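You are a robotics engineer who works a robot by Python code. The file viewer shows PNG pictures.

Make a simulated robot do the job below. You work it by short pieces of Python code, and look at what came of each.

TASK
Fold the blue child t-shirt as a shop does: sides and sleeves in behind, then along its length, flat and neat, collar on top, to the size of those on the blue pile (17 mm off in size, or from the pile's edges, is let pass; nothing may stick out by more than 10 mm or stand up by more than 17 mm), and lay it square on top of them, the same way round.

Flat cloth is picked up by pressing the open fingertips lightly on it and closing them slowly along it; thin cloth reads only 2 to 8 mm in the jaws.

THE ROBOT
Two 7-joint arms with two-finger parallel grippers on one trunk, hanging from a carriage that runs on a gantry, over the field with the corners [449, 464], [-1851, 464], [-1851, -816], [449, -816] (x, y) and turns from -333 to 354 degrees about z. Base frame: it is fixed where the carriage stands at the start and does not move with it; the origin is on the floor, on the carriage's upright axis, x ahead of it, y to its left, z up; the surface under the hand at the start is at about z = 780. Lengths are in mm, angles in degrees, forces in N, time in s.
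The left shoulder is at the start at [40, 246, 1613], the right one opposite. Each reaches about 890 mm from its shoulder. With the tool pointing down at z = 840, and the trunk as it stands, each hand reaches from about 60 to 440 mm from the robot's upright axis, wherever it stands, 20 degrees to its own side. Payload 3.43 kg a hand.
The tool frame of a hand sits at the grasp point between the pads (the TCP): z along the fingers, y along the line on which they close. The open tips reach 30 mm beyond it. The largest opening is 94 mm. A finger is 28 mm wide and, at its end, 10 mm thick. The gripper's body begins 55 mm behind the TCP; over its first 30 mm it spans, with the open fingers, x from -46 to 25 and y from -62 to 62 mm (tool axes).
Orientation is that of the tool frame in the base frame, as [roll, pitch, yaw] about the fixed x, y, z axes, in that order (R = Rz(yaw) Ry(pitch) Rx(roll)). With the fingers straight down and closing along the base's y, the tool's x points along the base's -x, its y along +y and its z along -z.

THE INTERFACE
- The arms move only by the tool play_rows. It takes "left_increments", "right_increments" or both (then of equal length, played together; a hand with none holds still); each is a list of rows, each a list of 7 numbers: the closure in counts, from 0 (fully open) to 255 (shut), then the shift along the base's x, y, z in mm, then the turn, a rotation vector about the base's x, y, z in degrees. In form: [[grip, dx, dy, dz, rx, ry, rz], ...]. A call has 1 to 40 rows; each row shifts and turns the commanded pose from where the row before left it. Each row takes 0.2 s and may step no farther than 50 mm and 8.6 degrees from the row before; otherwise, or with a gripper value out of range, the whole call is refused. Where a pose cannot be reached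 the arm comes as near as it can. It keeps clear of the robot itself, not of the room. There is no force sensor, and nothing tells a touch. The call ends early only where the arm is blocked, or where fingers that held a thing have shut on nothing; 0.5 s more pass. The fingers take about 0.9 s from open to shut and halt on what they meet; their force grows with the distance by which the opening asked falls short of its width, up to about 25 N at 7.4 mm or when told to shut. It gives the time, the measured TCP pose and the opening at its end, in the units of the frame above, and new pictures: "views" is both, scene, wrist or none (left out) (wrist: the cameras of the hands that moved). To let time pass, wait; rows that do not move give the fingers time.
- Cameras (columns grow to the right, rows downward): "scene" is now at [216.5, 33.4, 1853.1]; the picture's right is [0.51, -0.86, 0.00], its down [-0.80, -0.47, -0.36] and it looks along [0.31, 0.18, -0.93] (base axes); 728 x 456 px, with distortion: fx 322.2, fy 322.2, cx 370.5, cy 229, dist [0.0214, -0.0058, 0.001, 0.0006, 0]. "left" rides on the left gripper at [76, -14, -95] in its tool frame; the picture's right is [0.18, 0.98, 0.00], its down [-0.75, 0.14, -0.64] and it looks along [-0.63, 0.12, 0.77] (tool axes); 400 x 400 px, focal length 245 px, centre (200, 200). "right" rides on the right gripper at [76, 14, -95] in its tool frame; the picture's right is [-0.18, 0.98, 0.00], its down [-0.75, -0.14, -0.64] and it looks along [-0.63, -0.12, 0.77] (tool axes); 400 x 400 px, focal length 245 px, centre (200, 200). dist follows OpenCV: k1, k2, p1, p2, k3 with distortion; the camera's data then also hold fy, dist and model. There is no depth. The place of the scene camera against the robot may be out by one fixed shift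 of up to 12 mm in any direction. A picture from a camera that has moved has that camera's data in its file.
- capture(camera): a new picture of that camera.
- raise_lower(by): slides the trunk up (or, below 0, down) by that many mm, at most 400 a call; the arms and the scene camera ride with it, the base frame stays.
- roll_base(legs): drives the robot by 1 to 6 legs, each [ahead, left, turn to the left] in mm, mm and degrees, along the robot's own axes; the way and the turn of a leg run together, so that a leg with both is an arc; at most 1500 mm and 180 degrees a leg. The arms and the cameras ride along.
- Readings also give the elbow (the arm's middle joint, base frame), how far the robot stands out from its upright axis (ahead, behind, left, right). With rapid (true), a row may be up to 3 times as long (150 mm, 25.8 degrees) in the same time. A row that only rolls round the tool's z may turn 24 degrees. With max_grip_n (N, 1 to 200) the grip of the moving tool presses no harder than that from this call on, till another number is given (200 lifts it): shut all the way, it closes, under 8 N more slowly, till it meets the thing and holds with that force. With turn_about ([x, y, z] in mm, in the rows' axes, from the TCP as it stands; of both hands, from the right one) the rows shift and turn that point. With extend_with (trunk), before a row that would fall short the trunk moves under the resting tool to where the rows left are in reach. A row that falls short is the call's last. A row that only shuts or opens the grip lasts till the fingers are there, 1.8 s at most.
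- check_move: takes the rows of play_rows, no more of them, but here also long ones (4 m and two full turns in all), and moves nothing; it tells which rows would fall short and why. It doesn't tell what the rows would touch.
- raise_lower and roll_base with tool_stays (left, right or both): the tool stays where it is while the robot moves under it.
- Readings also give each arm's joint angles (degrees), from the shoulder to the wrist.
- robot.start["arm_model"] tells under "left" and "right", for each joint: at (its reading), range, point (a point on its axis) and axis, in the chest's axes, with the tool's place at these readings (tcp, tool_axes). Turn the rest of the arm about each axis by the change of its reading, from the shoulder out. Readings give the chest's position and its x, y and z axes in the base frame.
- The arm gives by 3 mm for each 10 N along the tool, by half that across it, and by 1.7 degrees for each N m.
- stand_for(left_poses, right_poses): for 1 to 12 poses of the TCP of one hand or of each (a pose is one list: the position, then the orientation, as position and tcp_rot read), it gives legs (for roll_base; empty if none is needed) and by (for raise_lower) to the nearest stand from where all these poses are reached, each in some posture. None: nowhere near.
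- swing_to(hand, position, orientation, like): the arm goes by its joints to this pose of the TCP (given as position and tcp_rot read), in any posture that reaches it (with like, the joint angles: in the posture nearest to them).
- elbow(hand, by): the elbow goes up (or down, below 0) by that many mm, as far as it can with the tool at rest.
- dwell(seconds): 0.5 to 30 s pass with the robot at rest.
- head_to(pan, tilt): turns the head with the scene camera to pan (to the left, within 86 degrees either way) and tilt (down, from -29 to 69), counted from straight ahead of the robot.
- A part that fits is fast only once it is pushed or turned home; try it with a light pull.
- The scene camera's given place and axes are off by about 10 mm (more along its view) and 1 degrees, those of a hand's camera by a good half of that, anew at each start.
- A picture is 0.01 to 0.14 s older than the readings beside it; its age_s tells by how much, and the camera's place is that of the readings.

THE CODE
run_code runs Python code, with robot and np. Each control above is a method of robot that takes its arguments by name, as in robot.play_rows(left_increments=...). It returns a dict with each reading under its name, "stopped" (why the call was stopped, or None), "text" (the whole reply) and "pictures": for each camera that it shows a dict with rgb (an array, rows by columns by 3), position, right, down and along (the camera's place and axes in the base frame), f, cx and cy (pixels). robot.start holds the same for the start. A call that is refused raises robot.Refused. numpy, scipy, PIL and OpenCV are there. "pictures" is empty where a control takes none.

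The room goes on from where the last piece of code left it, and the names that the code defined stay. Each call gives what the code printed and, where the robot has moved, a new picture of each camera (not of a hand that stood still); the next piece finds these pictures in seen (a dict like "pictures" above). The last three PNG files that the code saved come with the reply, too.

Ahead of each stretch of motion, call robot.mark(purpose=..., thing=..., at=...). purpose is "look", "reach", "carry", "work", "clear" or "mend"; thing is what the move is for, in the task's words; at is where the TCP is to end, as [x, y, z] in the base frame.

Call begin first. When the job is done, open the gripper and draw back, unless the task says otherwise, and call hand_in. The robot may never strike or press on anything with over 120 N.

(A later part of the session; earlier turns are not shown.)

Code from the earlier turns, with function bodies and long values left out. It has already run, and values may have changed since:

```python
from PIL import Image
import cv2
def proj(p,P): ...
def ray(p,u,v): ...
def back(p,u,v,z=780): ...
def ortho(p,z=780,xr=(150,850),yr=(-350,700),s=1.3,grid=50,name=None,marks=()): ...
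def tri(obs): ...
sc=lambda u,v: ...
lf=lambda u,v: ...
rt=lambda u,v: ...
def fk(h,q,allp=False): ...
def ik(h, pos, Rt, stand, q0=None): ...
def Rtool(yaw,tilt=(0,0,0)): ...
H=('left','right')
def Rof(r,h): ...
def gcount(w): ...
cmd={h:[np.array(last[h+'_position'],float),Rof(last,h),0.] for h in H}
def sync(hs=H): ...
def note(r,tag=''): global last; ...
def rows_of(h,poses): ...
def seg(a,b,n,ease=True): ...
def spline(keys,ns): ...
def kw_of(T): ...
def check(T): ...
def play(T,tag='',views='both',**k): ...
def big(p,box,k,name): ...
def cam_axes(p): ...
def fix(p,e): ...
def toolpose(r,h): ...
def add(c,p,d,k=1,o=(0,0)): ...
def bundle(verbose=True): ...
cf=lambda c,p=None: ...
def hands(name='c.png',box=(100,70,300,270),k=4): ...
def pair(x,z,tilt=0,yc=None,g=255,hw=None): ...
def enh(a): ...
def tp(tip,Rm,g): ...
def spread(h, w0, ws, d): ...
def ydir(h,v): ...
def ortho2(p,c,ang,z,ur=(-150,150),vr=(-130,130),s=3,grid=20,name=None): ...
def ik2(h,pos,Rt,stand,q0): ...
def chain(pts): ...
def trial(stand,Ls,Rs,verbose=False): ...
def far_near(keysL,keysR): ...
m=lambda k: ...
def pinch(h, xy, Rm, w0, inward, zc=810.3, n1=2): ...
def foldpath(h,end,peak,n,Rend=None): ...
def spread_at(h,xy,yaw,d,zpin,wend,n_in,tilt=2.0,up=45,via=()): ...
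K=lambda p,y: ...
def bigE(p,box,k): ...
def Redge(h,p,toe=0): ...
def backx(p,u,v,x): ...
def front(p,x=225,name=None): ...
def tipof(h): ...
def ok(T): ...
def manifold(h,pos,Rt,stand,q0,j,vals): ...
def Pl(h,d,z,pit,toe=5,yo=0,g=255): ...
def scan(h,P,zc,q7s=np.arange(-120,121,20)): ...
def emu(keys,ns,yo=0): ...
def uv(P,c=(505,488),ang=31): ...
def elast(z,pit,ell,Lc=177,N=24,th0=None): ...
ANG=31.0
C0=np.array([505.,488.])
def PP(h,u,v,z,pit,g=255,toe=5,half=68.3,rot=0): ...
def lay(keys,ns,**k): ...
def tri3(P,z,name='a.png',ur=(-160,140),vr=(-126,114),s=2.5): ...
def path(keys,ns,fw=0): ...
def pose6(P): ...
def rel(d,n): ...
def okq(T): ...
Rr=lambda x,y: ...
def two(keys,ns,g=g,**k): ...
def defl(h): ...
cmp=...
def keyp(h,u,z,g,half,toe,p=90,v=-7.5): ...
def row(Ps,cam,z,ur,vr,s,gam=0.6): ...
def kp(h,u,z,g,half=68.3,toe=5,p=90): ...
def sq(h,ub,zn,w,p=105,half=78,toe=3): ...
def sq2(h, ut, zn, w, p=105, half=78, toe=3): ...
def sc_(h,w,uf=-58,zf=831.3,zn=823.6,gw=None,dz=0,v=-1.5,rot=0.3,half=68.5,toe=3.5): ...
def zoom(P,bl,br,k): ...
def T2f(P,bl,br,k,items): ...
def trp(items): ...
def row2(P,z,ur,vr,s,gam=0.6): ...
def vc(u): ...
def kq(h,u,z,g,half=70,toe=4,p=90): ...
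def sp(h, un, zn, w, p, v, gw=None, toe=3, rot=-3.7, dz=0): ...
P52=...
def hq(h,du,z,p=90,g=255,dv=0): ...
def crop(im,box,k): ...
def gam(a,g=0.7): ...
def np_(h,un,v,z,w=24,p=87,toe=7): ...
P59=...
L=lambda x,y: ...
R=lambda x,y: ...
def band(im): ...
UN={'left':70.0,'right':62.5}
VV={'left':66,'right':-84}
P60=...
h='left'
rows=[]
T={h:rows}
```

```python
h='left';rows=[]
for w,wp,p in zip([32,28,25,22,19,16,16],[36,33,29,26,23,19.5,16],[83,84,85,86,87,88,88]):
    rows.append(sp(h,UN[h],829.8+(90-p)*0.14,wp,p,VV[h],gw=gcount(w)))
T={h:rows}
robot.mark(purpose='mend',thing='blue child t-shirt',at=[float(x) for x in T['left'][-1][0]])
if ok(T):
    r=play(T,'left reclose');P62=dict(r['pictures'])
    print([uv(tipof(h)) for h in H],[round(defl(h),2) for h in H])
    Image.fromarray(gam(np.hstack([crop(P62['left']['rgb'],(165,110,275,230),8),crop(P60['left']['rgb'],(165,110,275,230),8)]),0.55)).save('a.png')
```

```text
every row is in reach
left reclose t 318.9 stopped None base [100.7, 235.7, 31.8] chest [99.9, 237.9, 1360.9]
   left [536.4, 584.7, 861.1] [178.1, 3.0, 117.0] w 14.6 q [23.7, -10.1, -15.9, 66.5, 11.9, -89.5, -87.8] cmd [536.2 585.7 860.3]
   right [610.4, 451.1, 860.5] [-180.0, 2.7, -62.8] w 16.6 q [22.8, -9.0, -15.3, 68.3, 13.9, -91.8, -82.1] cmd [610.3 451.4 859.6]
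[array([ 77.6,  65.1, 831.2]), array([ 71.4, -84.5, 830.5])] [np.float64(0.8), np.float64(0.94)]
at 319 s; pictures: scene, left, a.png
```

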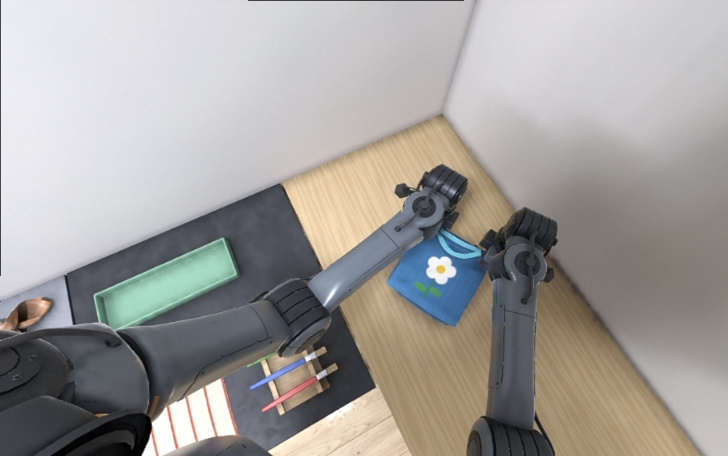

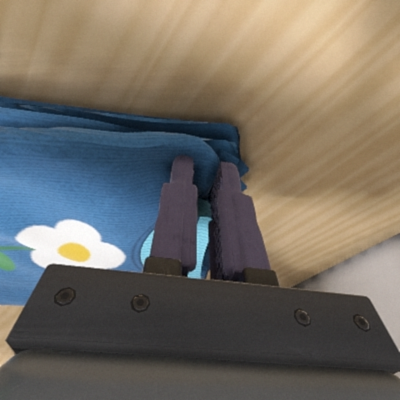

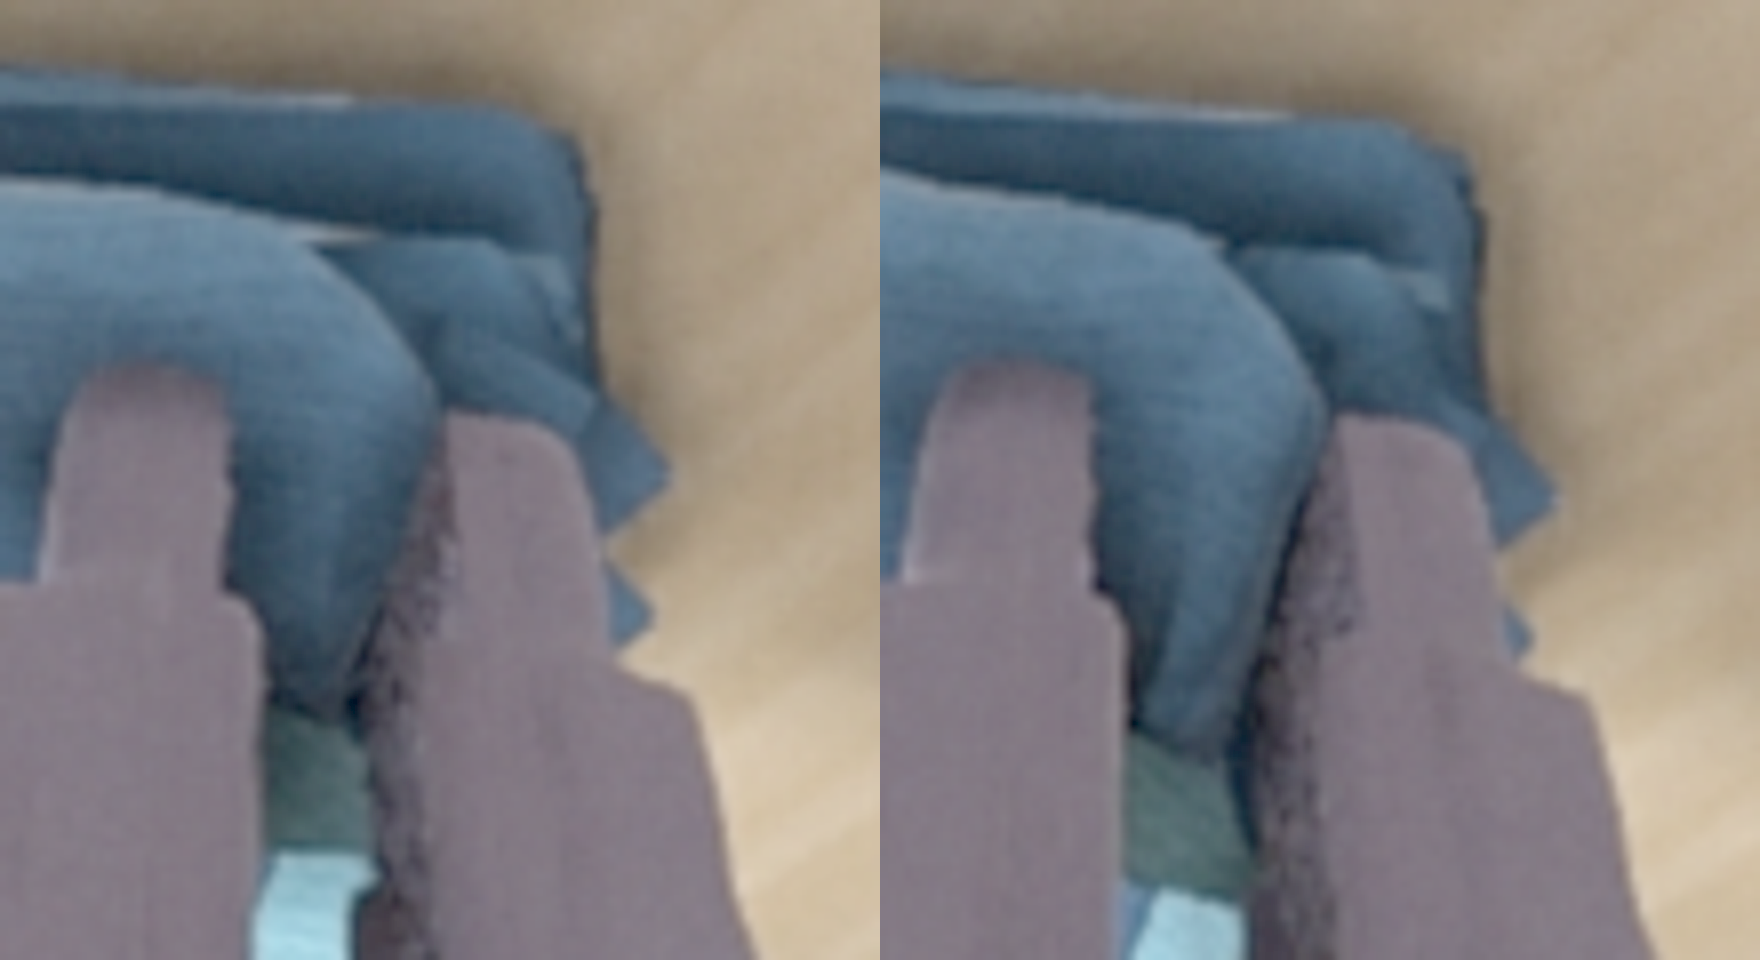

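```python
def hq(h,du,z,p=90,g=255,dv=0):
    return PP(h,UN[h]+3+du,VV[h]-0.03*du+dv,z,p,g=g,half=0,toe=3,rot=-3.7)
T={}
for h in H:
    rows=[]
    ws=[13,9,5,0,0,0]
    wpos=[16,14,11.5,9,7,6]
    zs=[829.9,830.1,830.4,830.8,831.2,831.5]
    for i,(w,wp,z) in enumerate(zip(ws,wpos,zs)):
        p=90 if h=='right' else 88+2*(i+1)/6
        rows.append(sp(h,UN[h],z,wp,p,VV[h],gw=gcount(w)))
    rows.append(rows[-1])
    rows+=spline([rows[-1],hq(h,-1,850),hq(h,1,873)],[3,3])
    T[h]=rows
robot.mark(purpose='mend',thing='blue child t-shirt',at=[float(x) for x in T['left'][-1][0]])
if ok(T):
    r=play(T,'close+lift');P63=r['pictures']
    print([uv(tipof(h)) for h in H],[round(defl(h),2) for h in H])
    Image.fromarray(np.hstack([cv2.resize(P63[c]['rgb'],None,fx=2,fy=2,interpolation=cv2.INTER_CUBIC) for c in H])).save('b.png')
    tri3(P63,826,'c.png',ur=(-150,140))
```

```text
every row is in reach
close+lift t 322.1 stopped None base [100.7, 235.7, 31.8] chest [99.4, 237.6, 1360.9]
   left [532.6, 582.5, 902.9] [-179.6, 2.8, 117.2] w 2.6 q [24.8, -9.5, -17.1, 72.0, 11.8, -98.2, -86.6] cmd [533.7 584.1 903. ]
   right [604.5, 448.0, 902.7] [179.9, 2.7, -62.8] w 3.5 q [22.2, -7.7, -17.3, 76.3, 14.1, -99.1, -80.7] cmd [606.  448.8 903. ]
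[array([ 72. ,  65.3, 872.9]), array([ 64.7, -84.1, 872.7])] [np.float64(-0.06), np.float64(-0.26)]
at 322 s; pictures: scene, right, left, b.png, c.png
```

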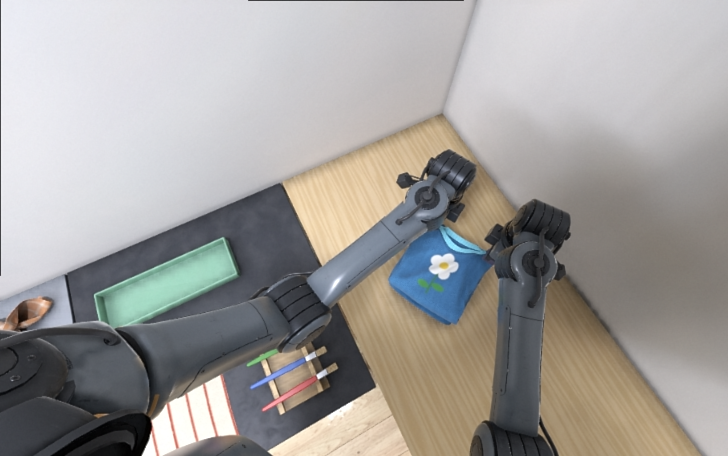

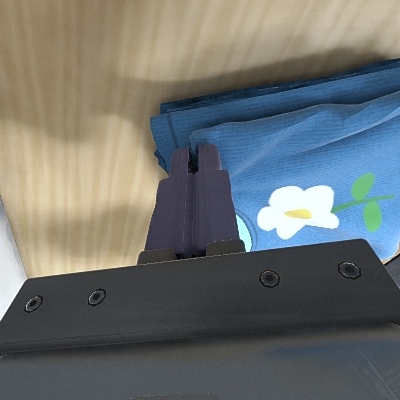

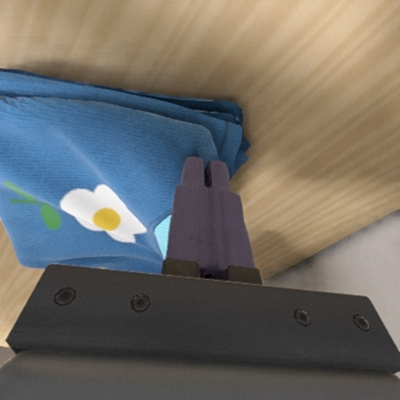

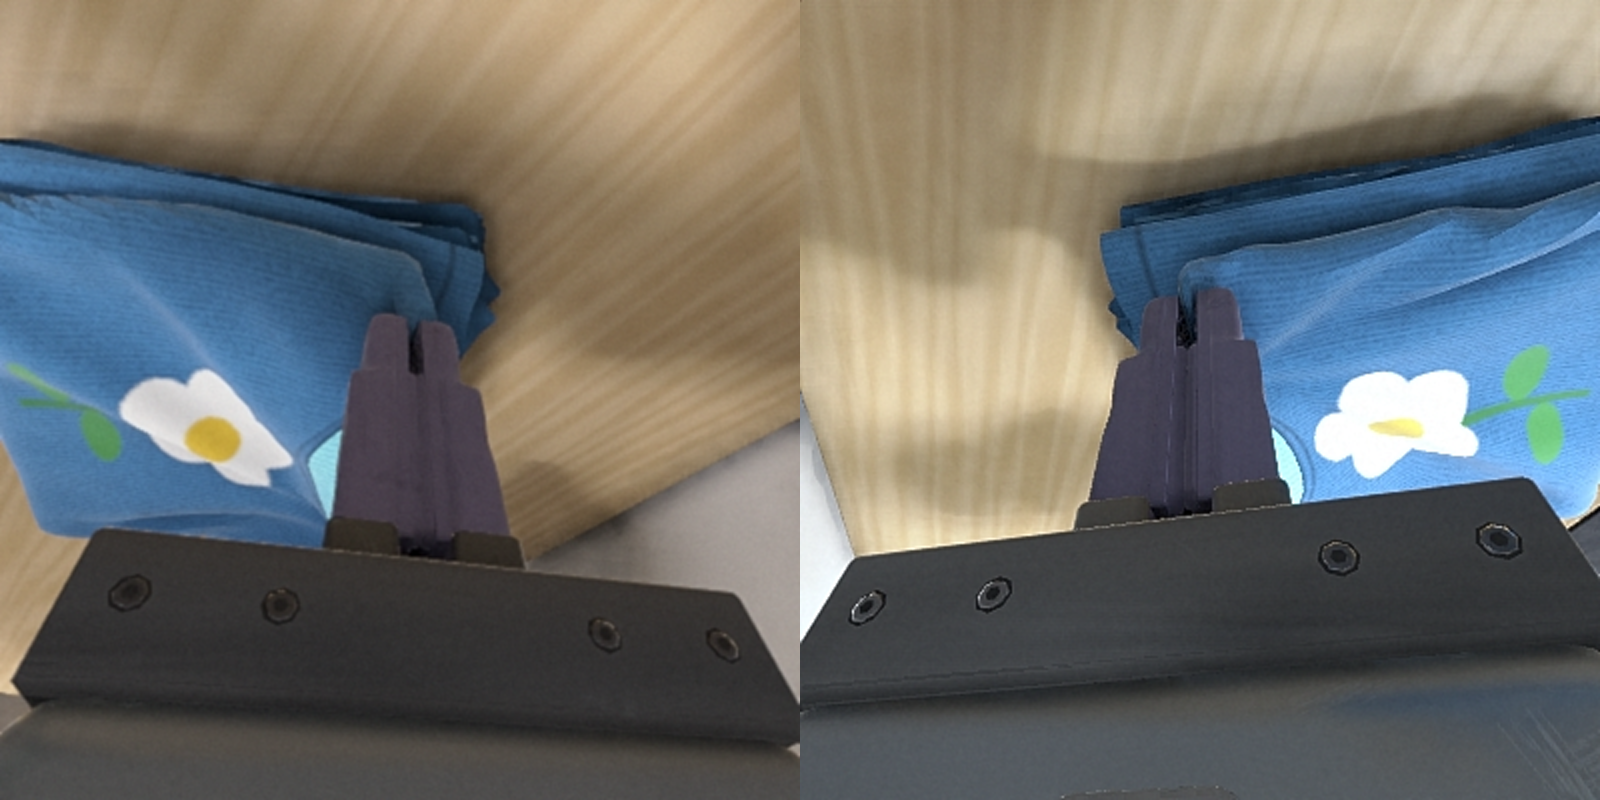

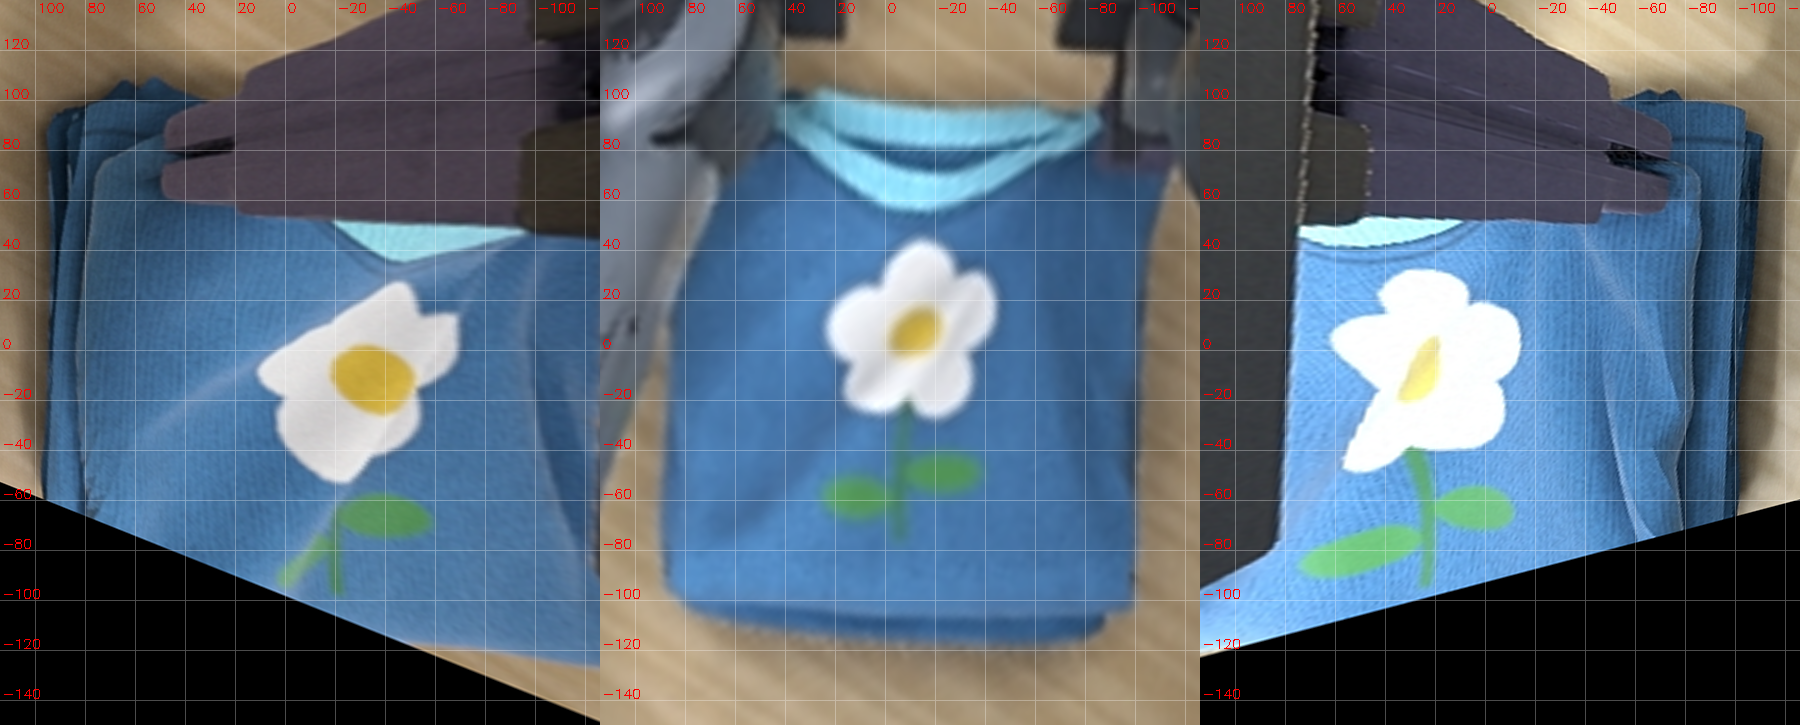

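```python
DU={'left':10.5,'right':14.5}
T={h:spline([cmd[h],hq(h,DU[h]*0.55,869),hq(h,DU[h]*0.9,856),hq(h,DU[h],838)],[2,2,3]) for h in H}
robot.mark(purpose='mend',thing='blue child t-shirt',at=[float(x) for x in T['left'][-1][0]])
if ok(T):
    r=play(T,'fwd');P64=r['pictures']
    print([uv(tipof(h)) for h in H],[round(defl(h),2) for h in H])
    Image.fromarray(np.hstack([cv2.resize(P64[c]['rgb'],None,fx=2,fy=2,interpolation=cv2.INTER_CUBIC) for c in H])).save('b.png')
    tri3(P64,828,'c.png',ur=(-150,140))
    cmp(P59,P64,835)
```

```text
every row is in reach
fwd t 324.0 stopped None base [100.7, 235.7, 31.8] chest [99.5, 237.6, 1361.0]
   left [540.9, 587.0, 867.9] [-179.7, 2.9, 117.2] w 2.6 q [26.3, -10.6, -15.0, 63.9, 10.5, -91.7, -86.7] cmd [542.  588.7 868. ]
   right [617.2, 454.9, 868.1] [-179.8, 3.0, -62.7] w 3.7 q [24.1, -9.2, -14.4, 67.7, 12.5, -92.1, -81.4] cmd [617.8 455.4 868. ]
[array([ 81.5,  64.9, 837.9]), array([ 79.3, -84.6, 838.1])] [np.float64(-0.06), np.float64(0.14)]
at 324 s; pictures: scene, right, left, b.png, c.png, a.png
```

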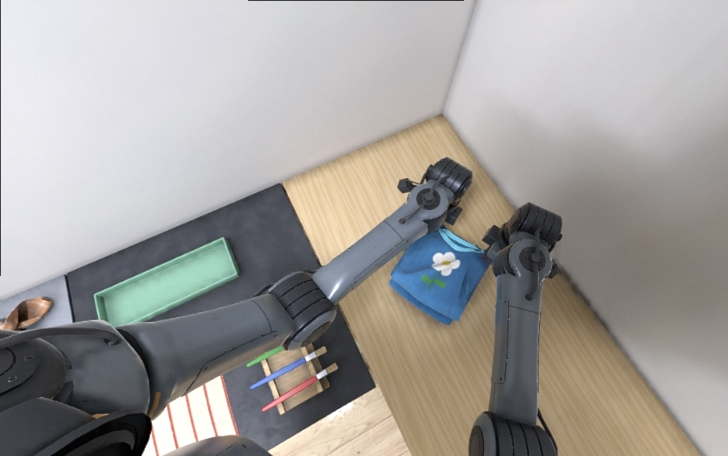

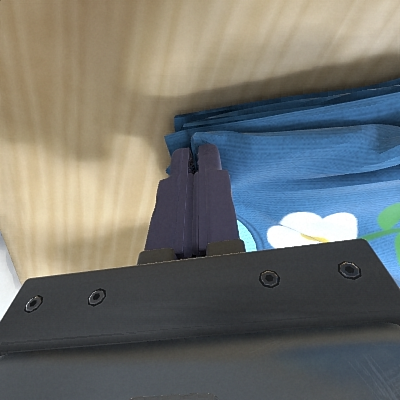

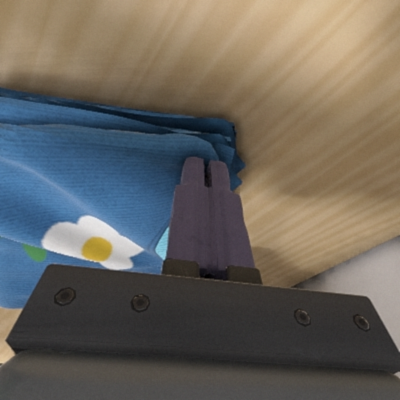

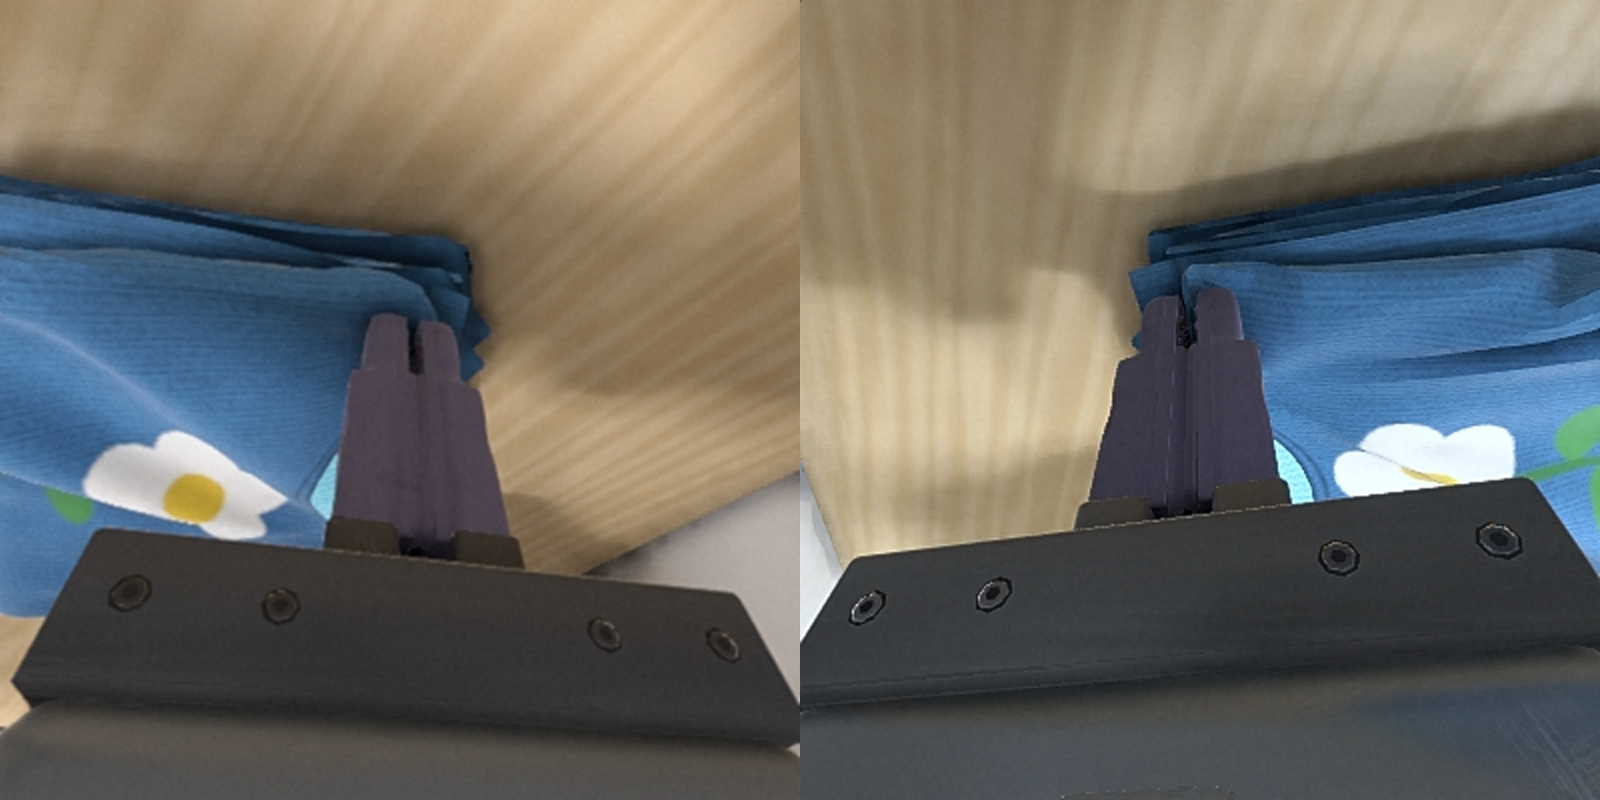

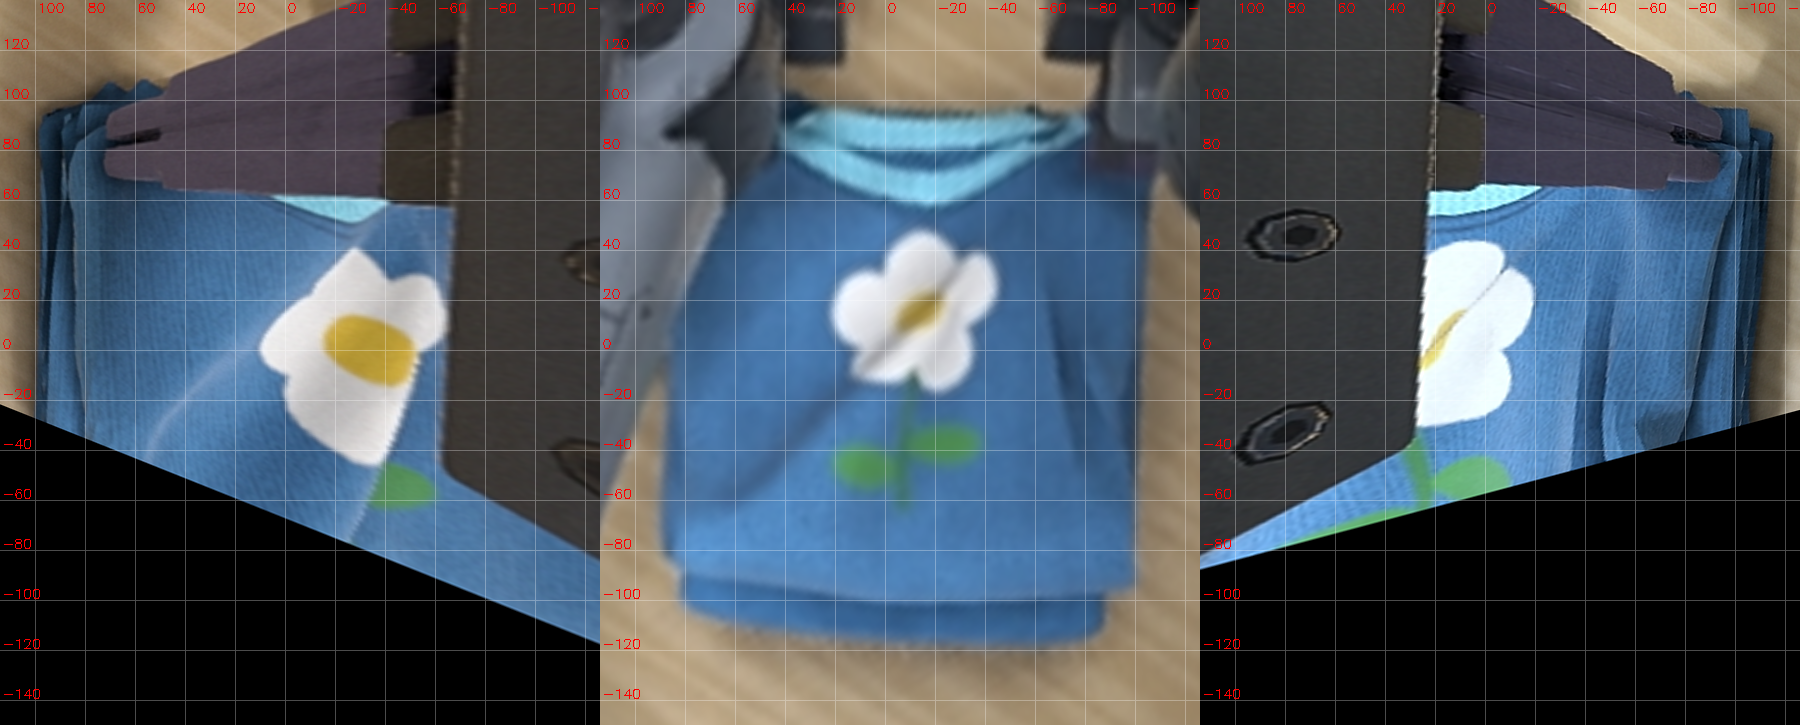

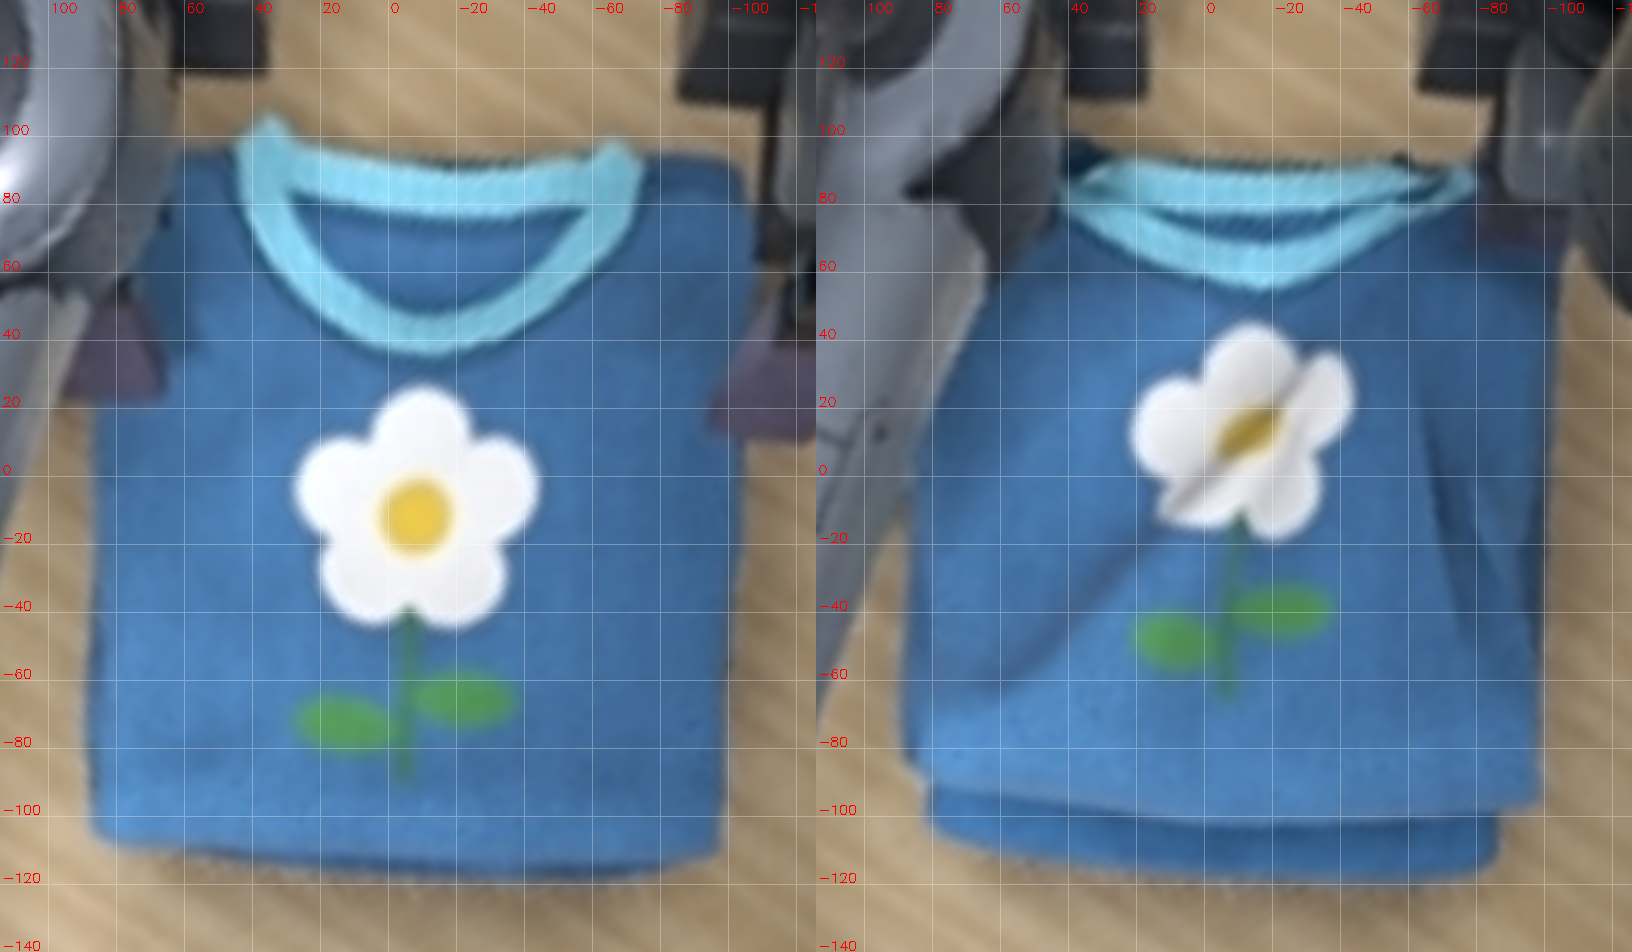

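```python
Image.fromarray(np.hstack([crop(P64['left']['rgb'],(0,80,220,320),4),crop(P64['right']['rgb'],(180,80,400,320),4)])).save('a.png')
Image.fromarray(gam(np.hstack([crop(P['scene']['rgb'],(378,215,508,335),7) for P in (P63,P64)]),0.9)).save('b.png')
Image.fromarray(np.hstack([ortho2(cf(c,P64[c]),C0,ANG,852,ur=(-130,120),vr=(-110,100),s=2.9,grid=10) for c in ('left','scene','right')])).save('c.png')
```

```text
at 324 s; pictures: a.png, b.png, c.png
```

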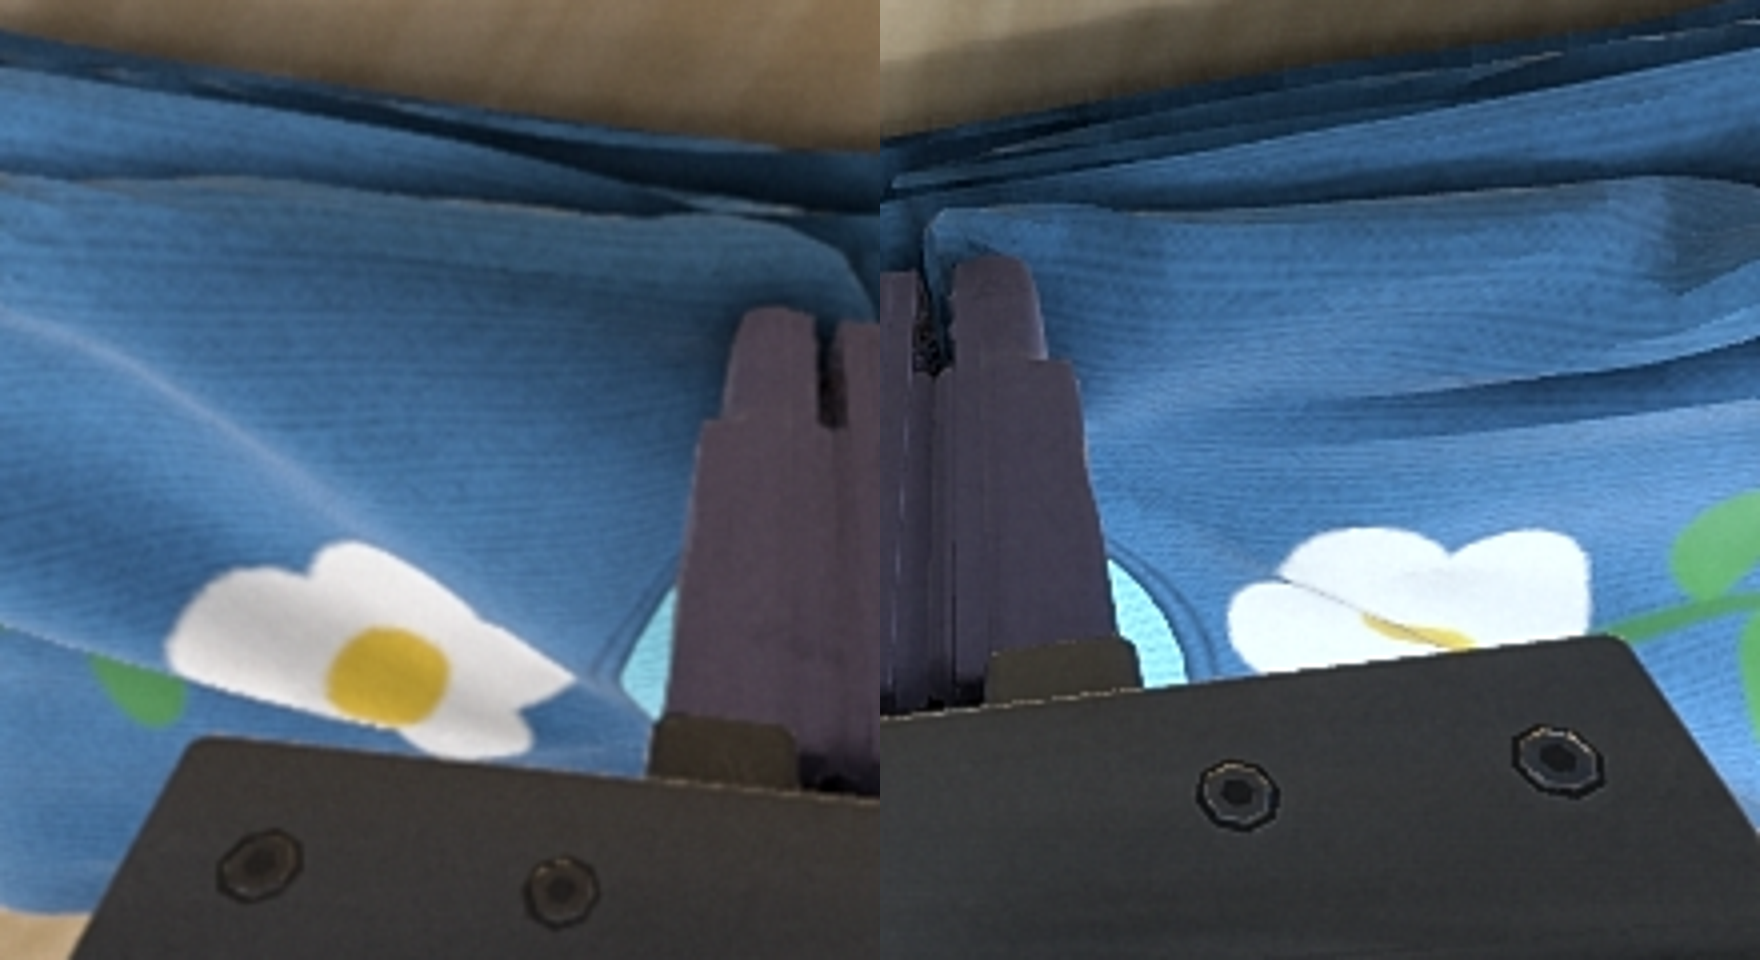

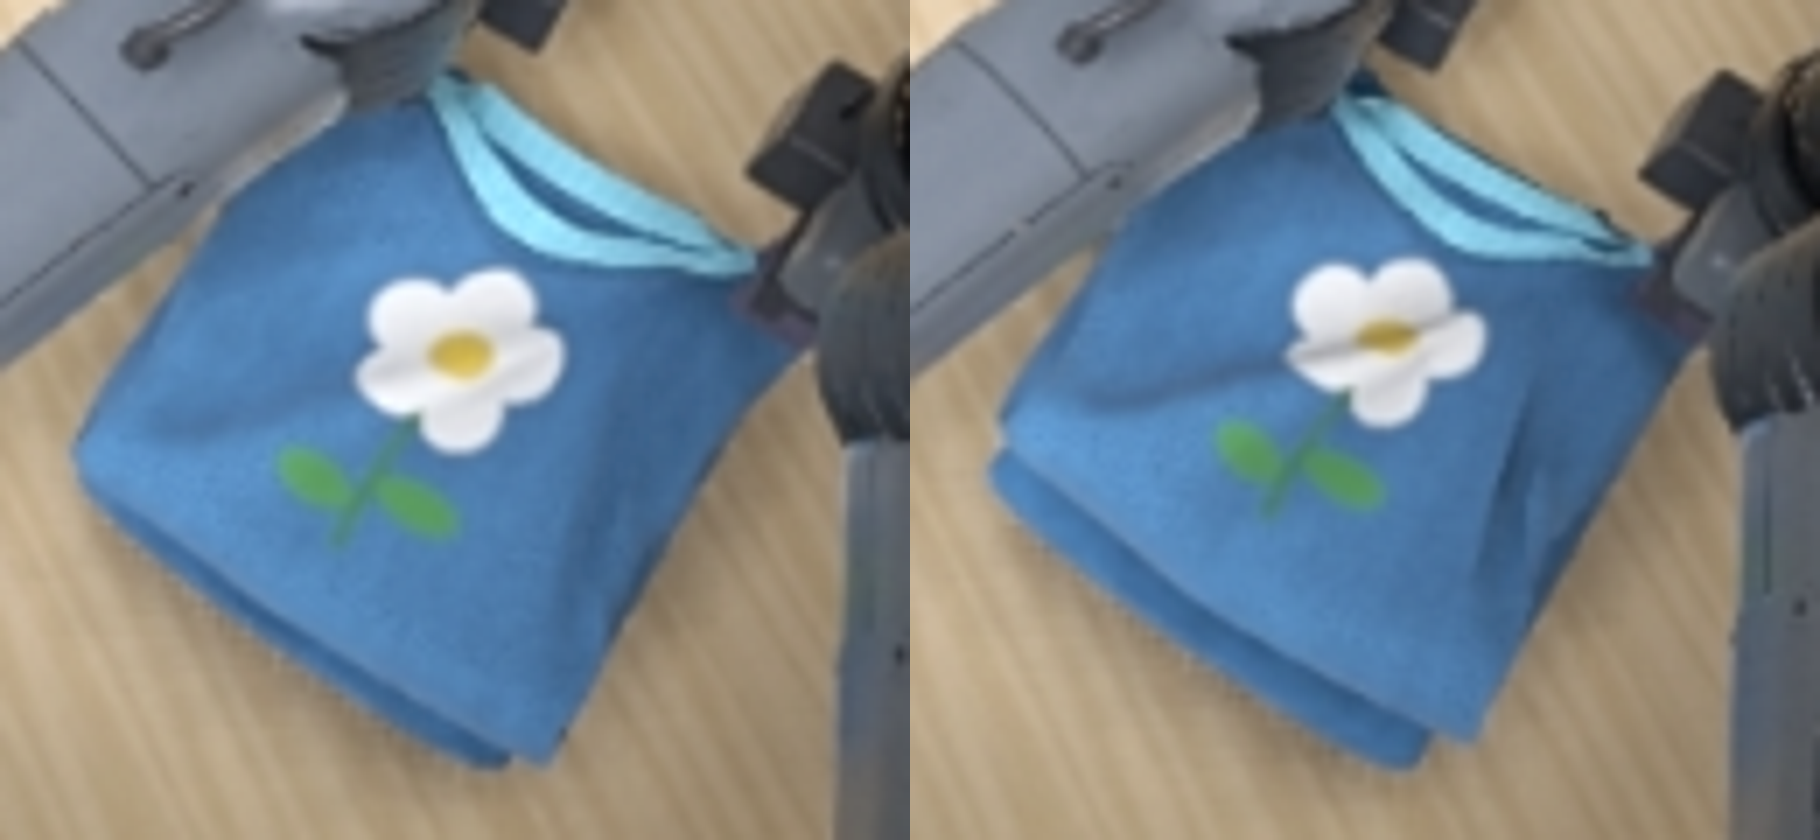

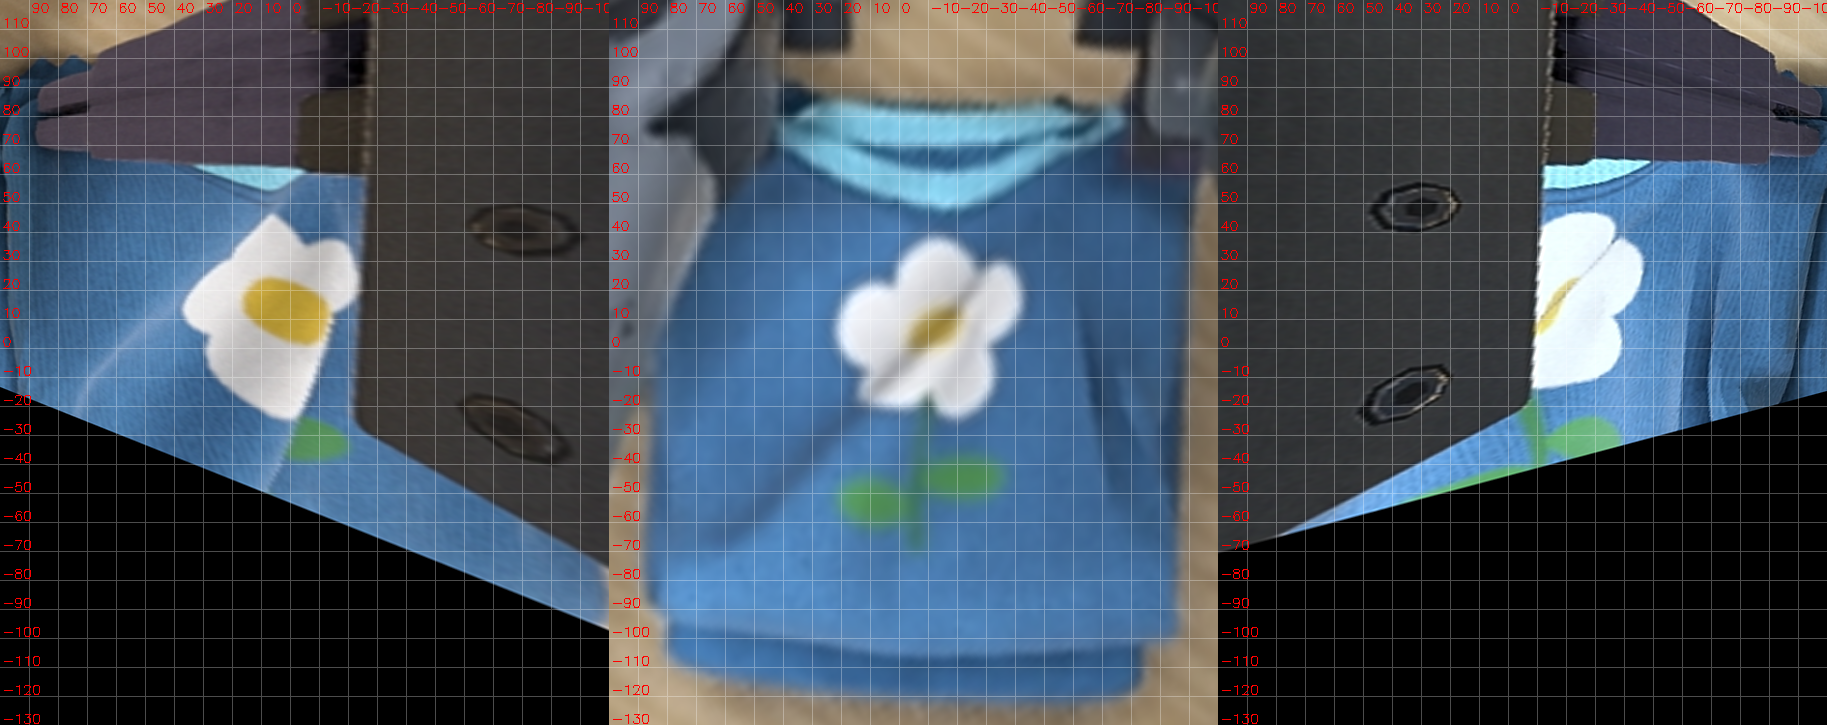

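```python
T={}
for h in H:
    du=DU[h]-(0 if h=='left' else 2.5)
    un=UN[h]+du;v=VV[h]-0.03*du
    rows=seg(cmd[h],hq(h,du,834.5),1)
    ws=[8,16,25,34,43,48,48]
    wpos=[5,6,13,21,30,39,46]
    for i,(w,wp) in enumerate(zip(ws,wpos)):
        rows.append(sp(h,un,834.5,wp,90-3*(i+1)/7,v,gw=gcount(w)))
    rows+=spline([rows[-1],sp(h,un+2,834,50,87,v,dz=30),kq(h,65,890,gcount(65),half=76,toe=4,p=88),kq(h,20,897,gcount(80),half=76,toe=4,p=90)],[3,3,3])
    T[h]=rows
robot.mark(purpose='clear',thing='blue child t-shirt',at=[float(x) for x in T['left'][-1][0]])
if ok(T):
    r=play(T,'release');P65=r['pictures']
    Image.fromarray(np.hstack([cv2.resize(P65[c]['rgb'],None,fx=2,fy=2,interpolation=cv2.INTER_CUBIC) for c in H])).save('b.png')
    tri3(P65,836,'c.png',ur=(-150,140))
    cmp(P59,P65,835)
```

```text
every row is in reach
release t 327.8 stopped None base [100.7, 235.7, 31.8] chest [99.6, 237.7, 1360.9]
   left [486.7, 563.4, 926.9] [-179.7, 3.9, 117.4] w 80.3 q [17.1, -6.1, -21.1, 87.7, 17.1, -105.5, -88.7] cmd [488.  564.9 926.9]
   right [558.8, 425.1, 926.7] [-179.7, 4.0, -62.8] w 79.7 q [14.9, -4.6, -22.3, 91.2, 18.8, -105.4, -81.0] cmd [559.7 426.1 926.9]
at 328 s; pictures: scene, right, left, b.png, c.png, a.png
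```

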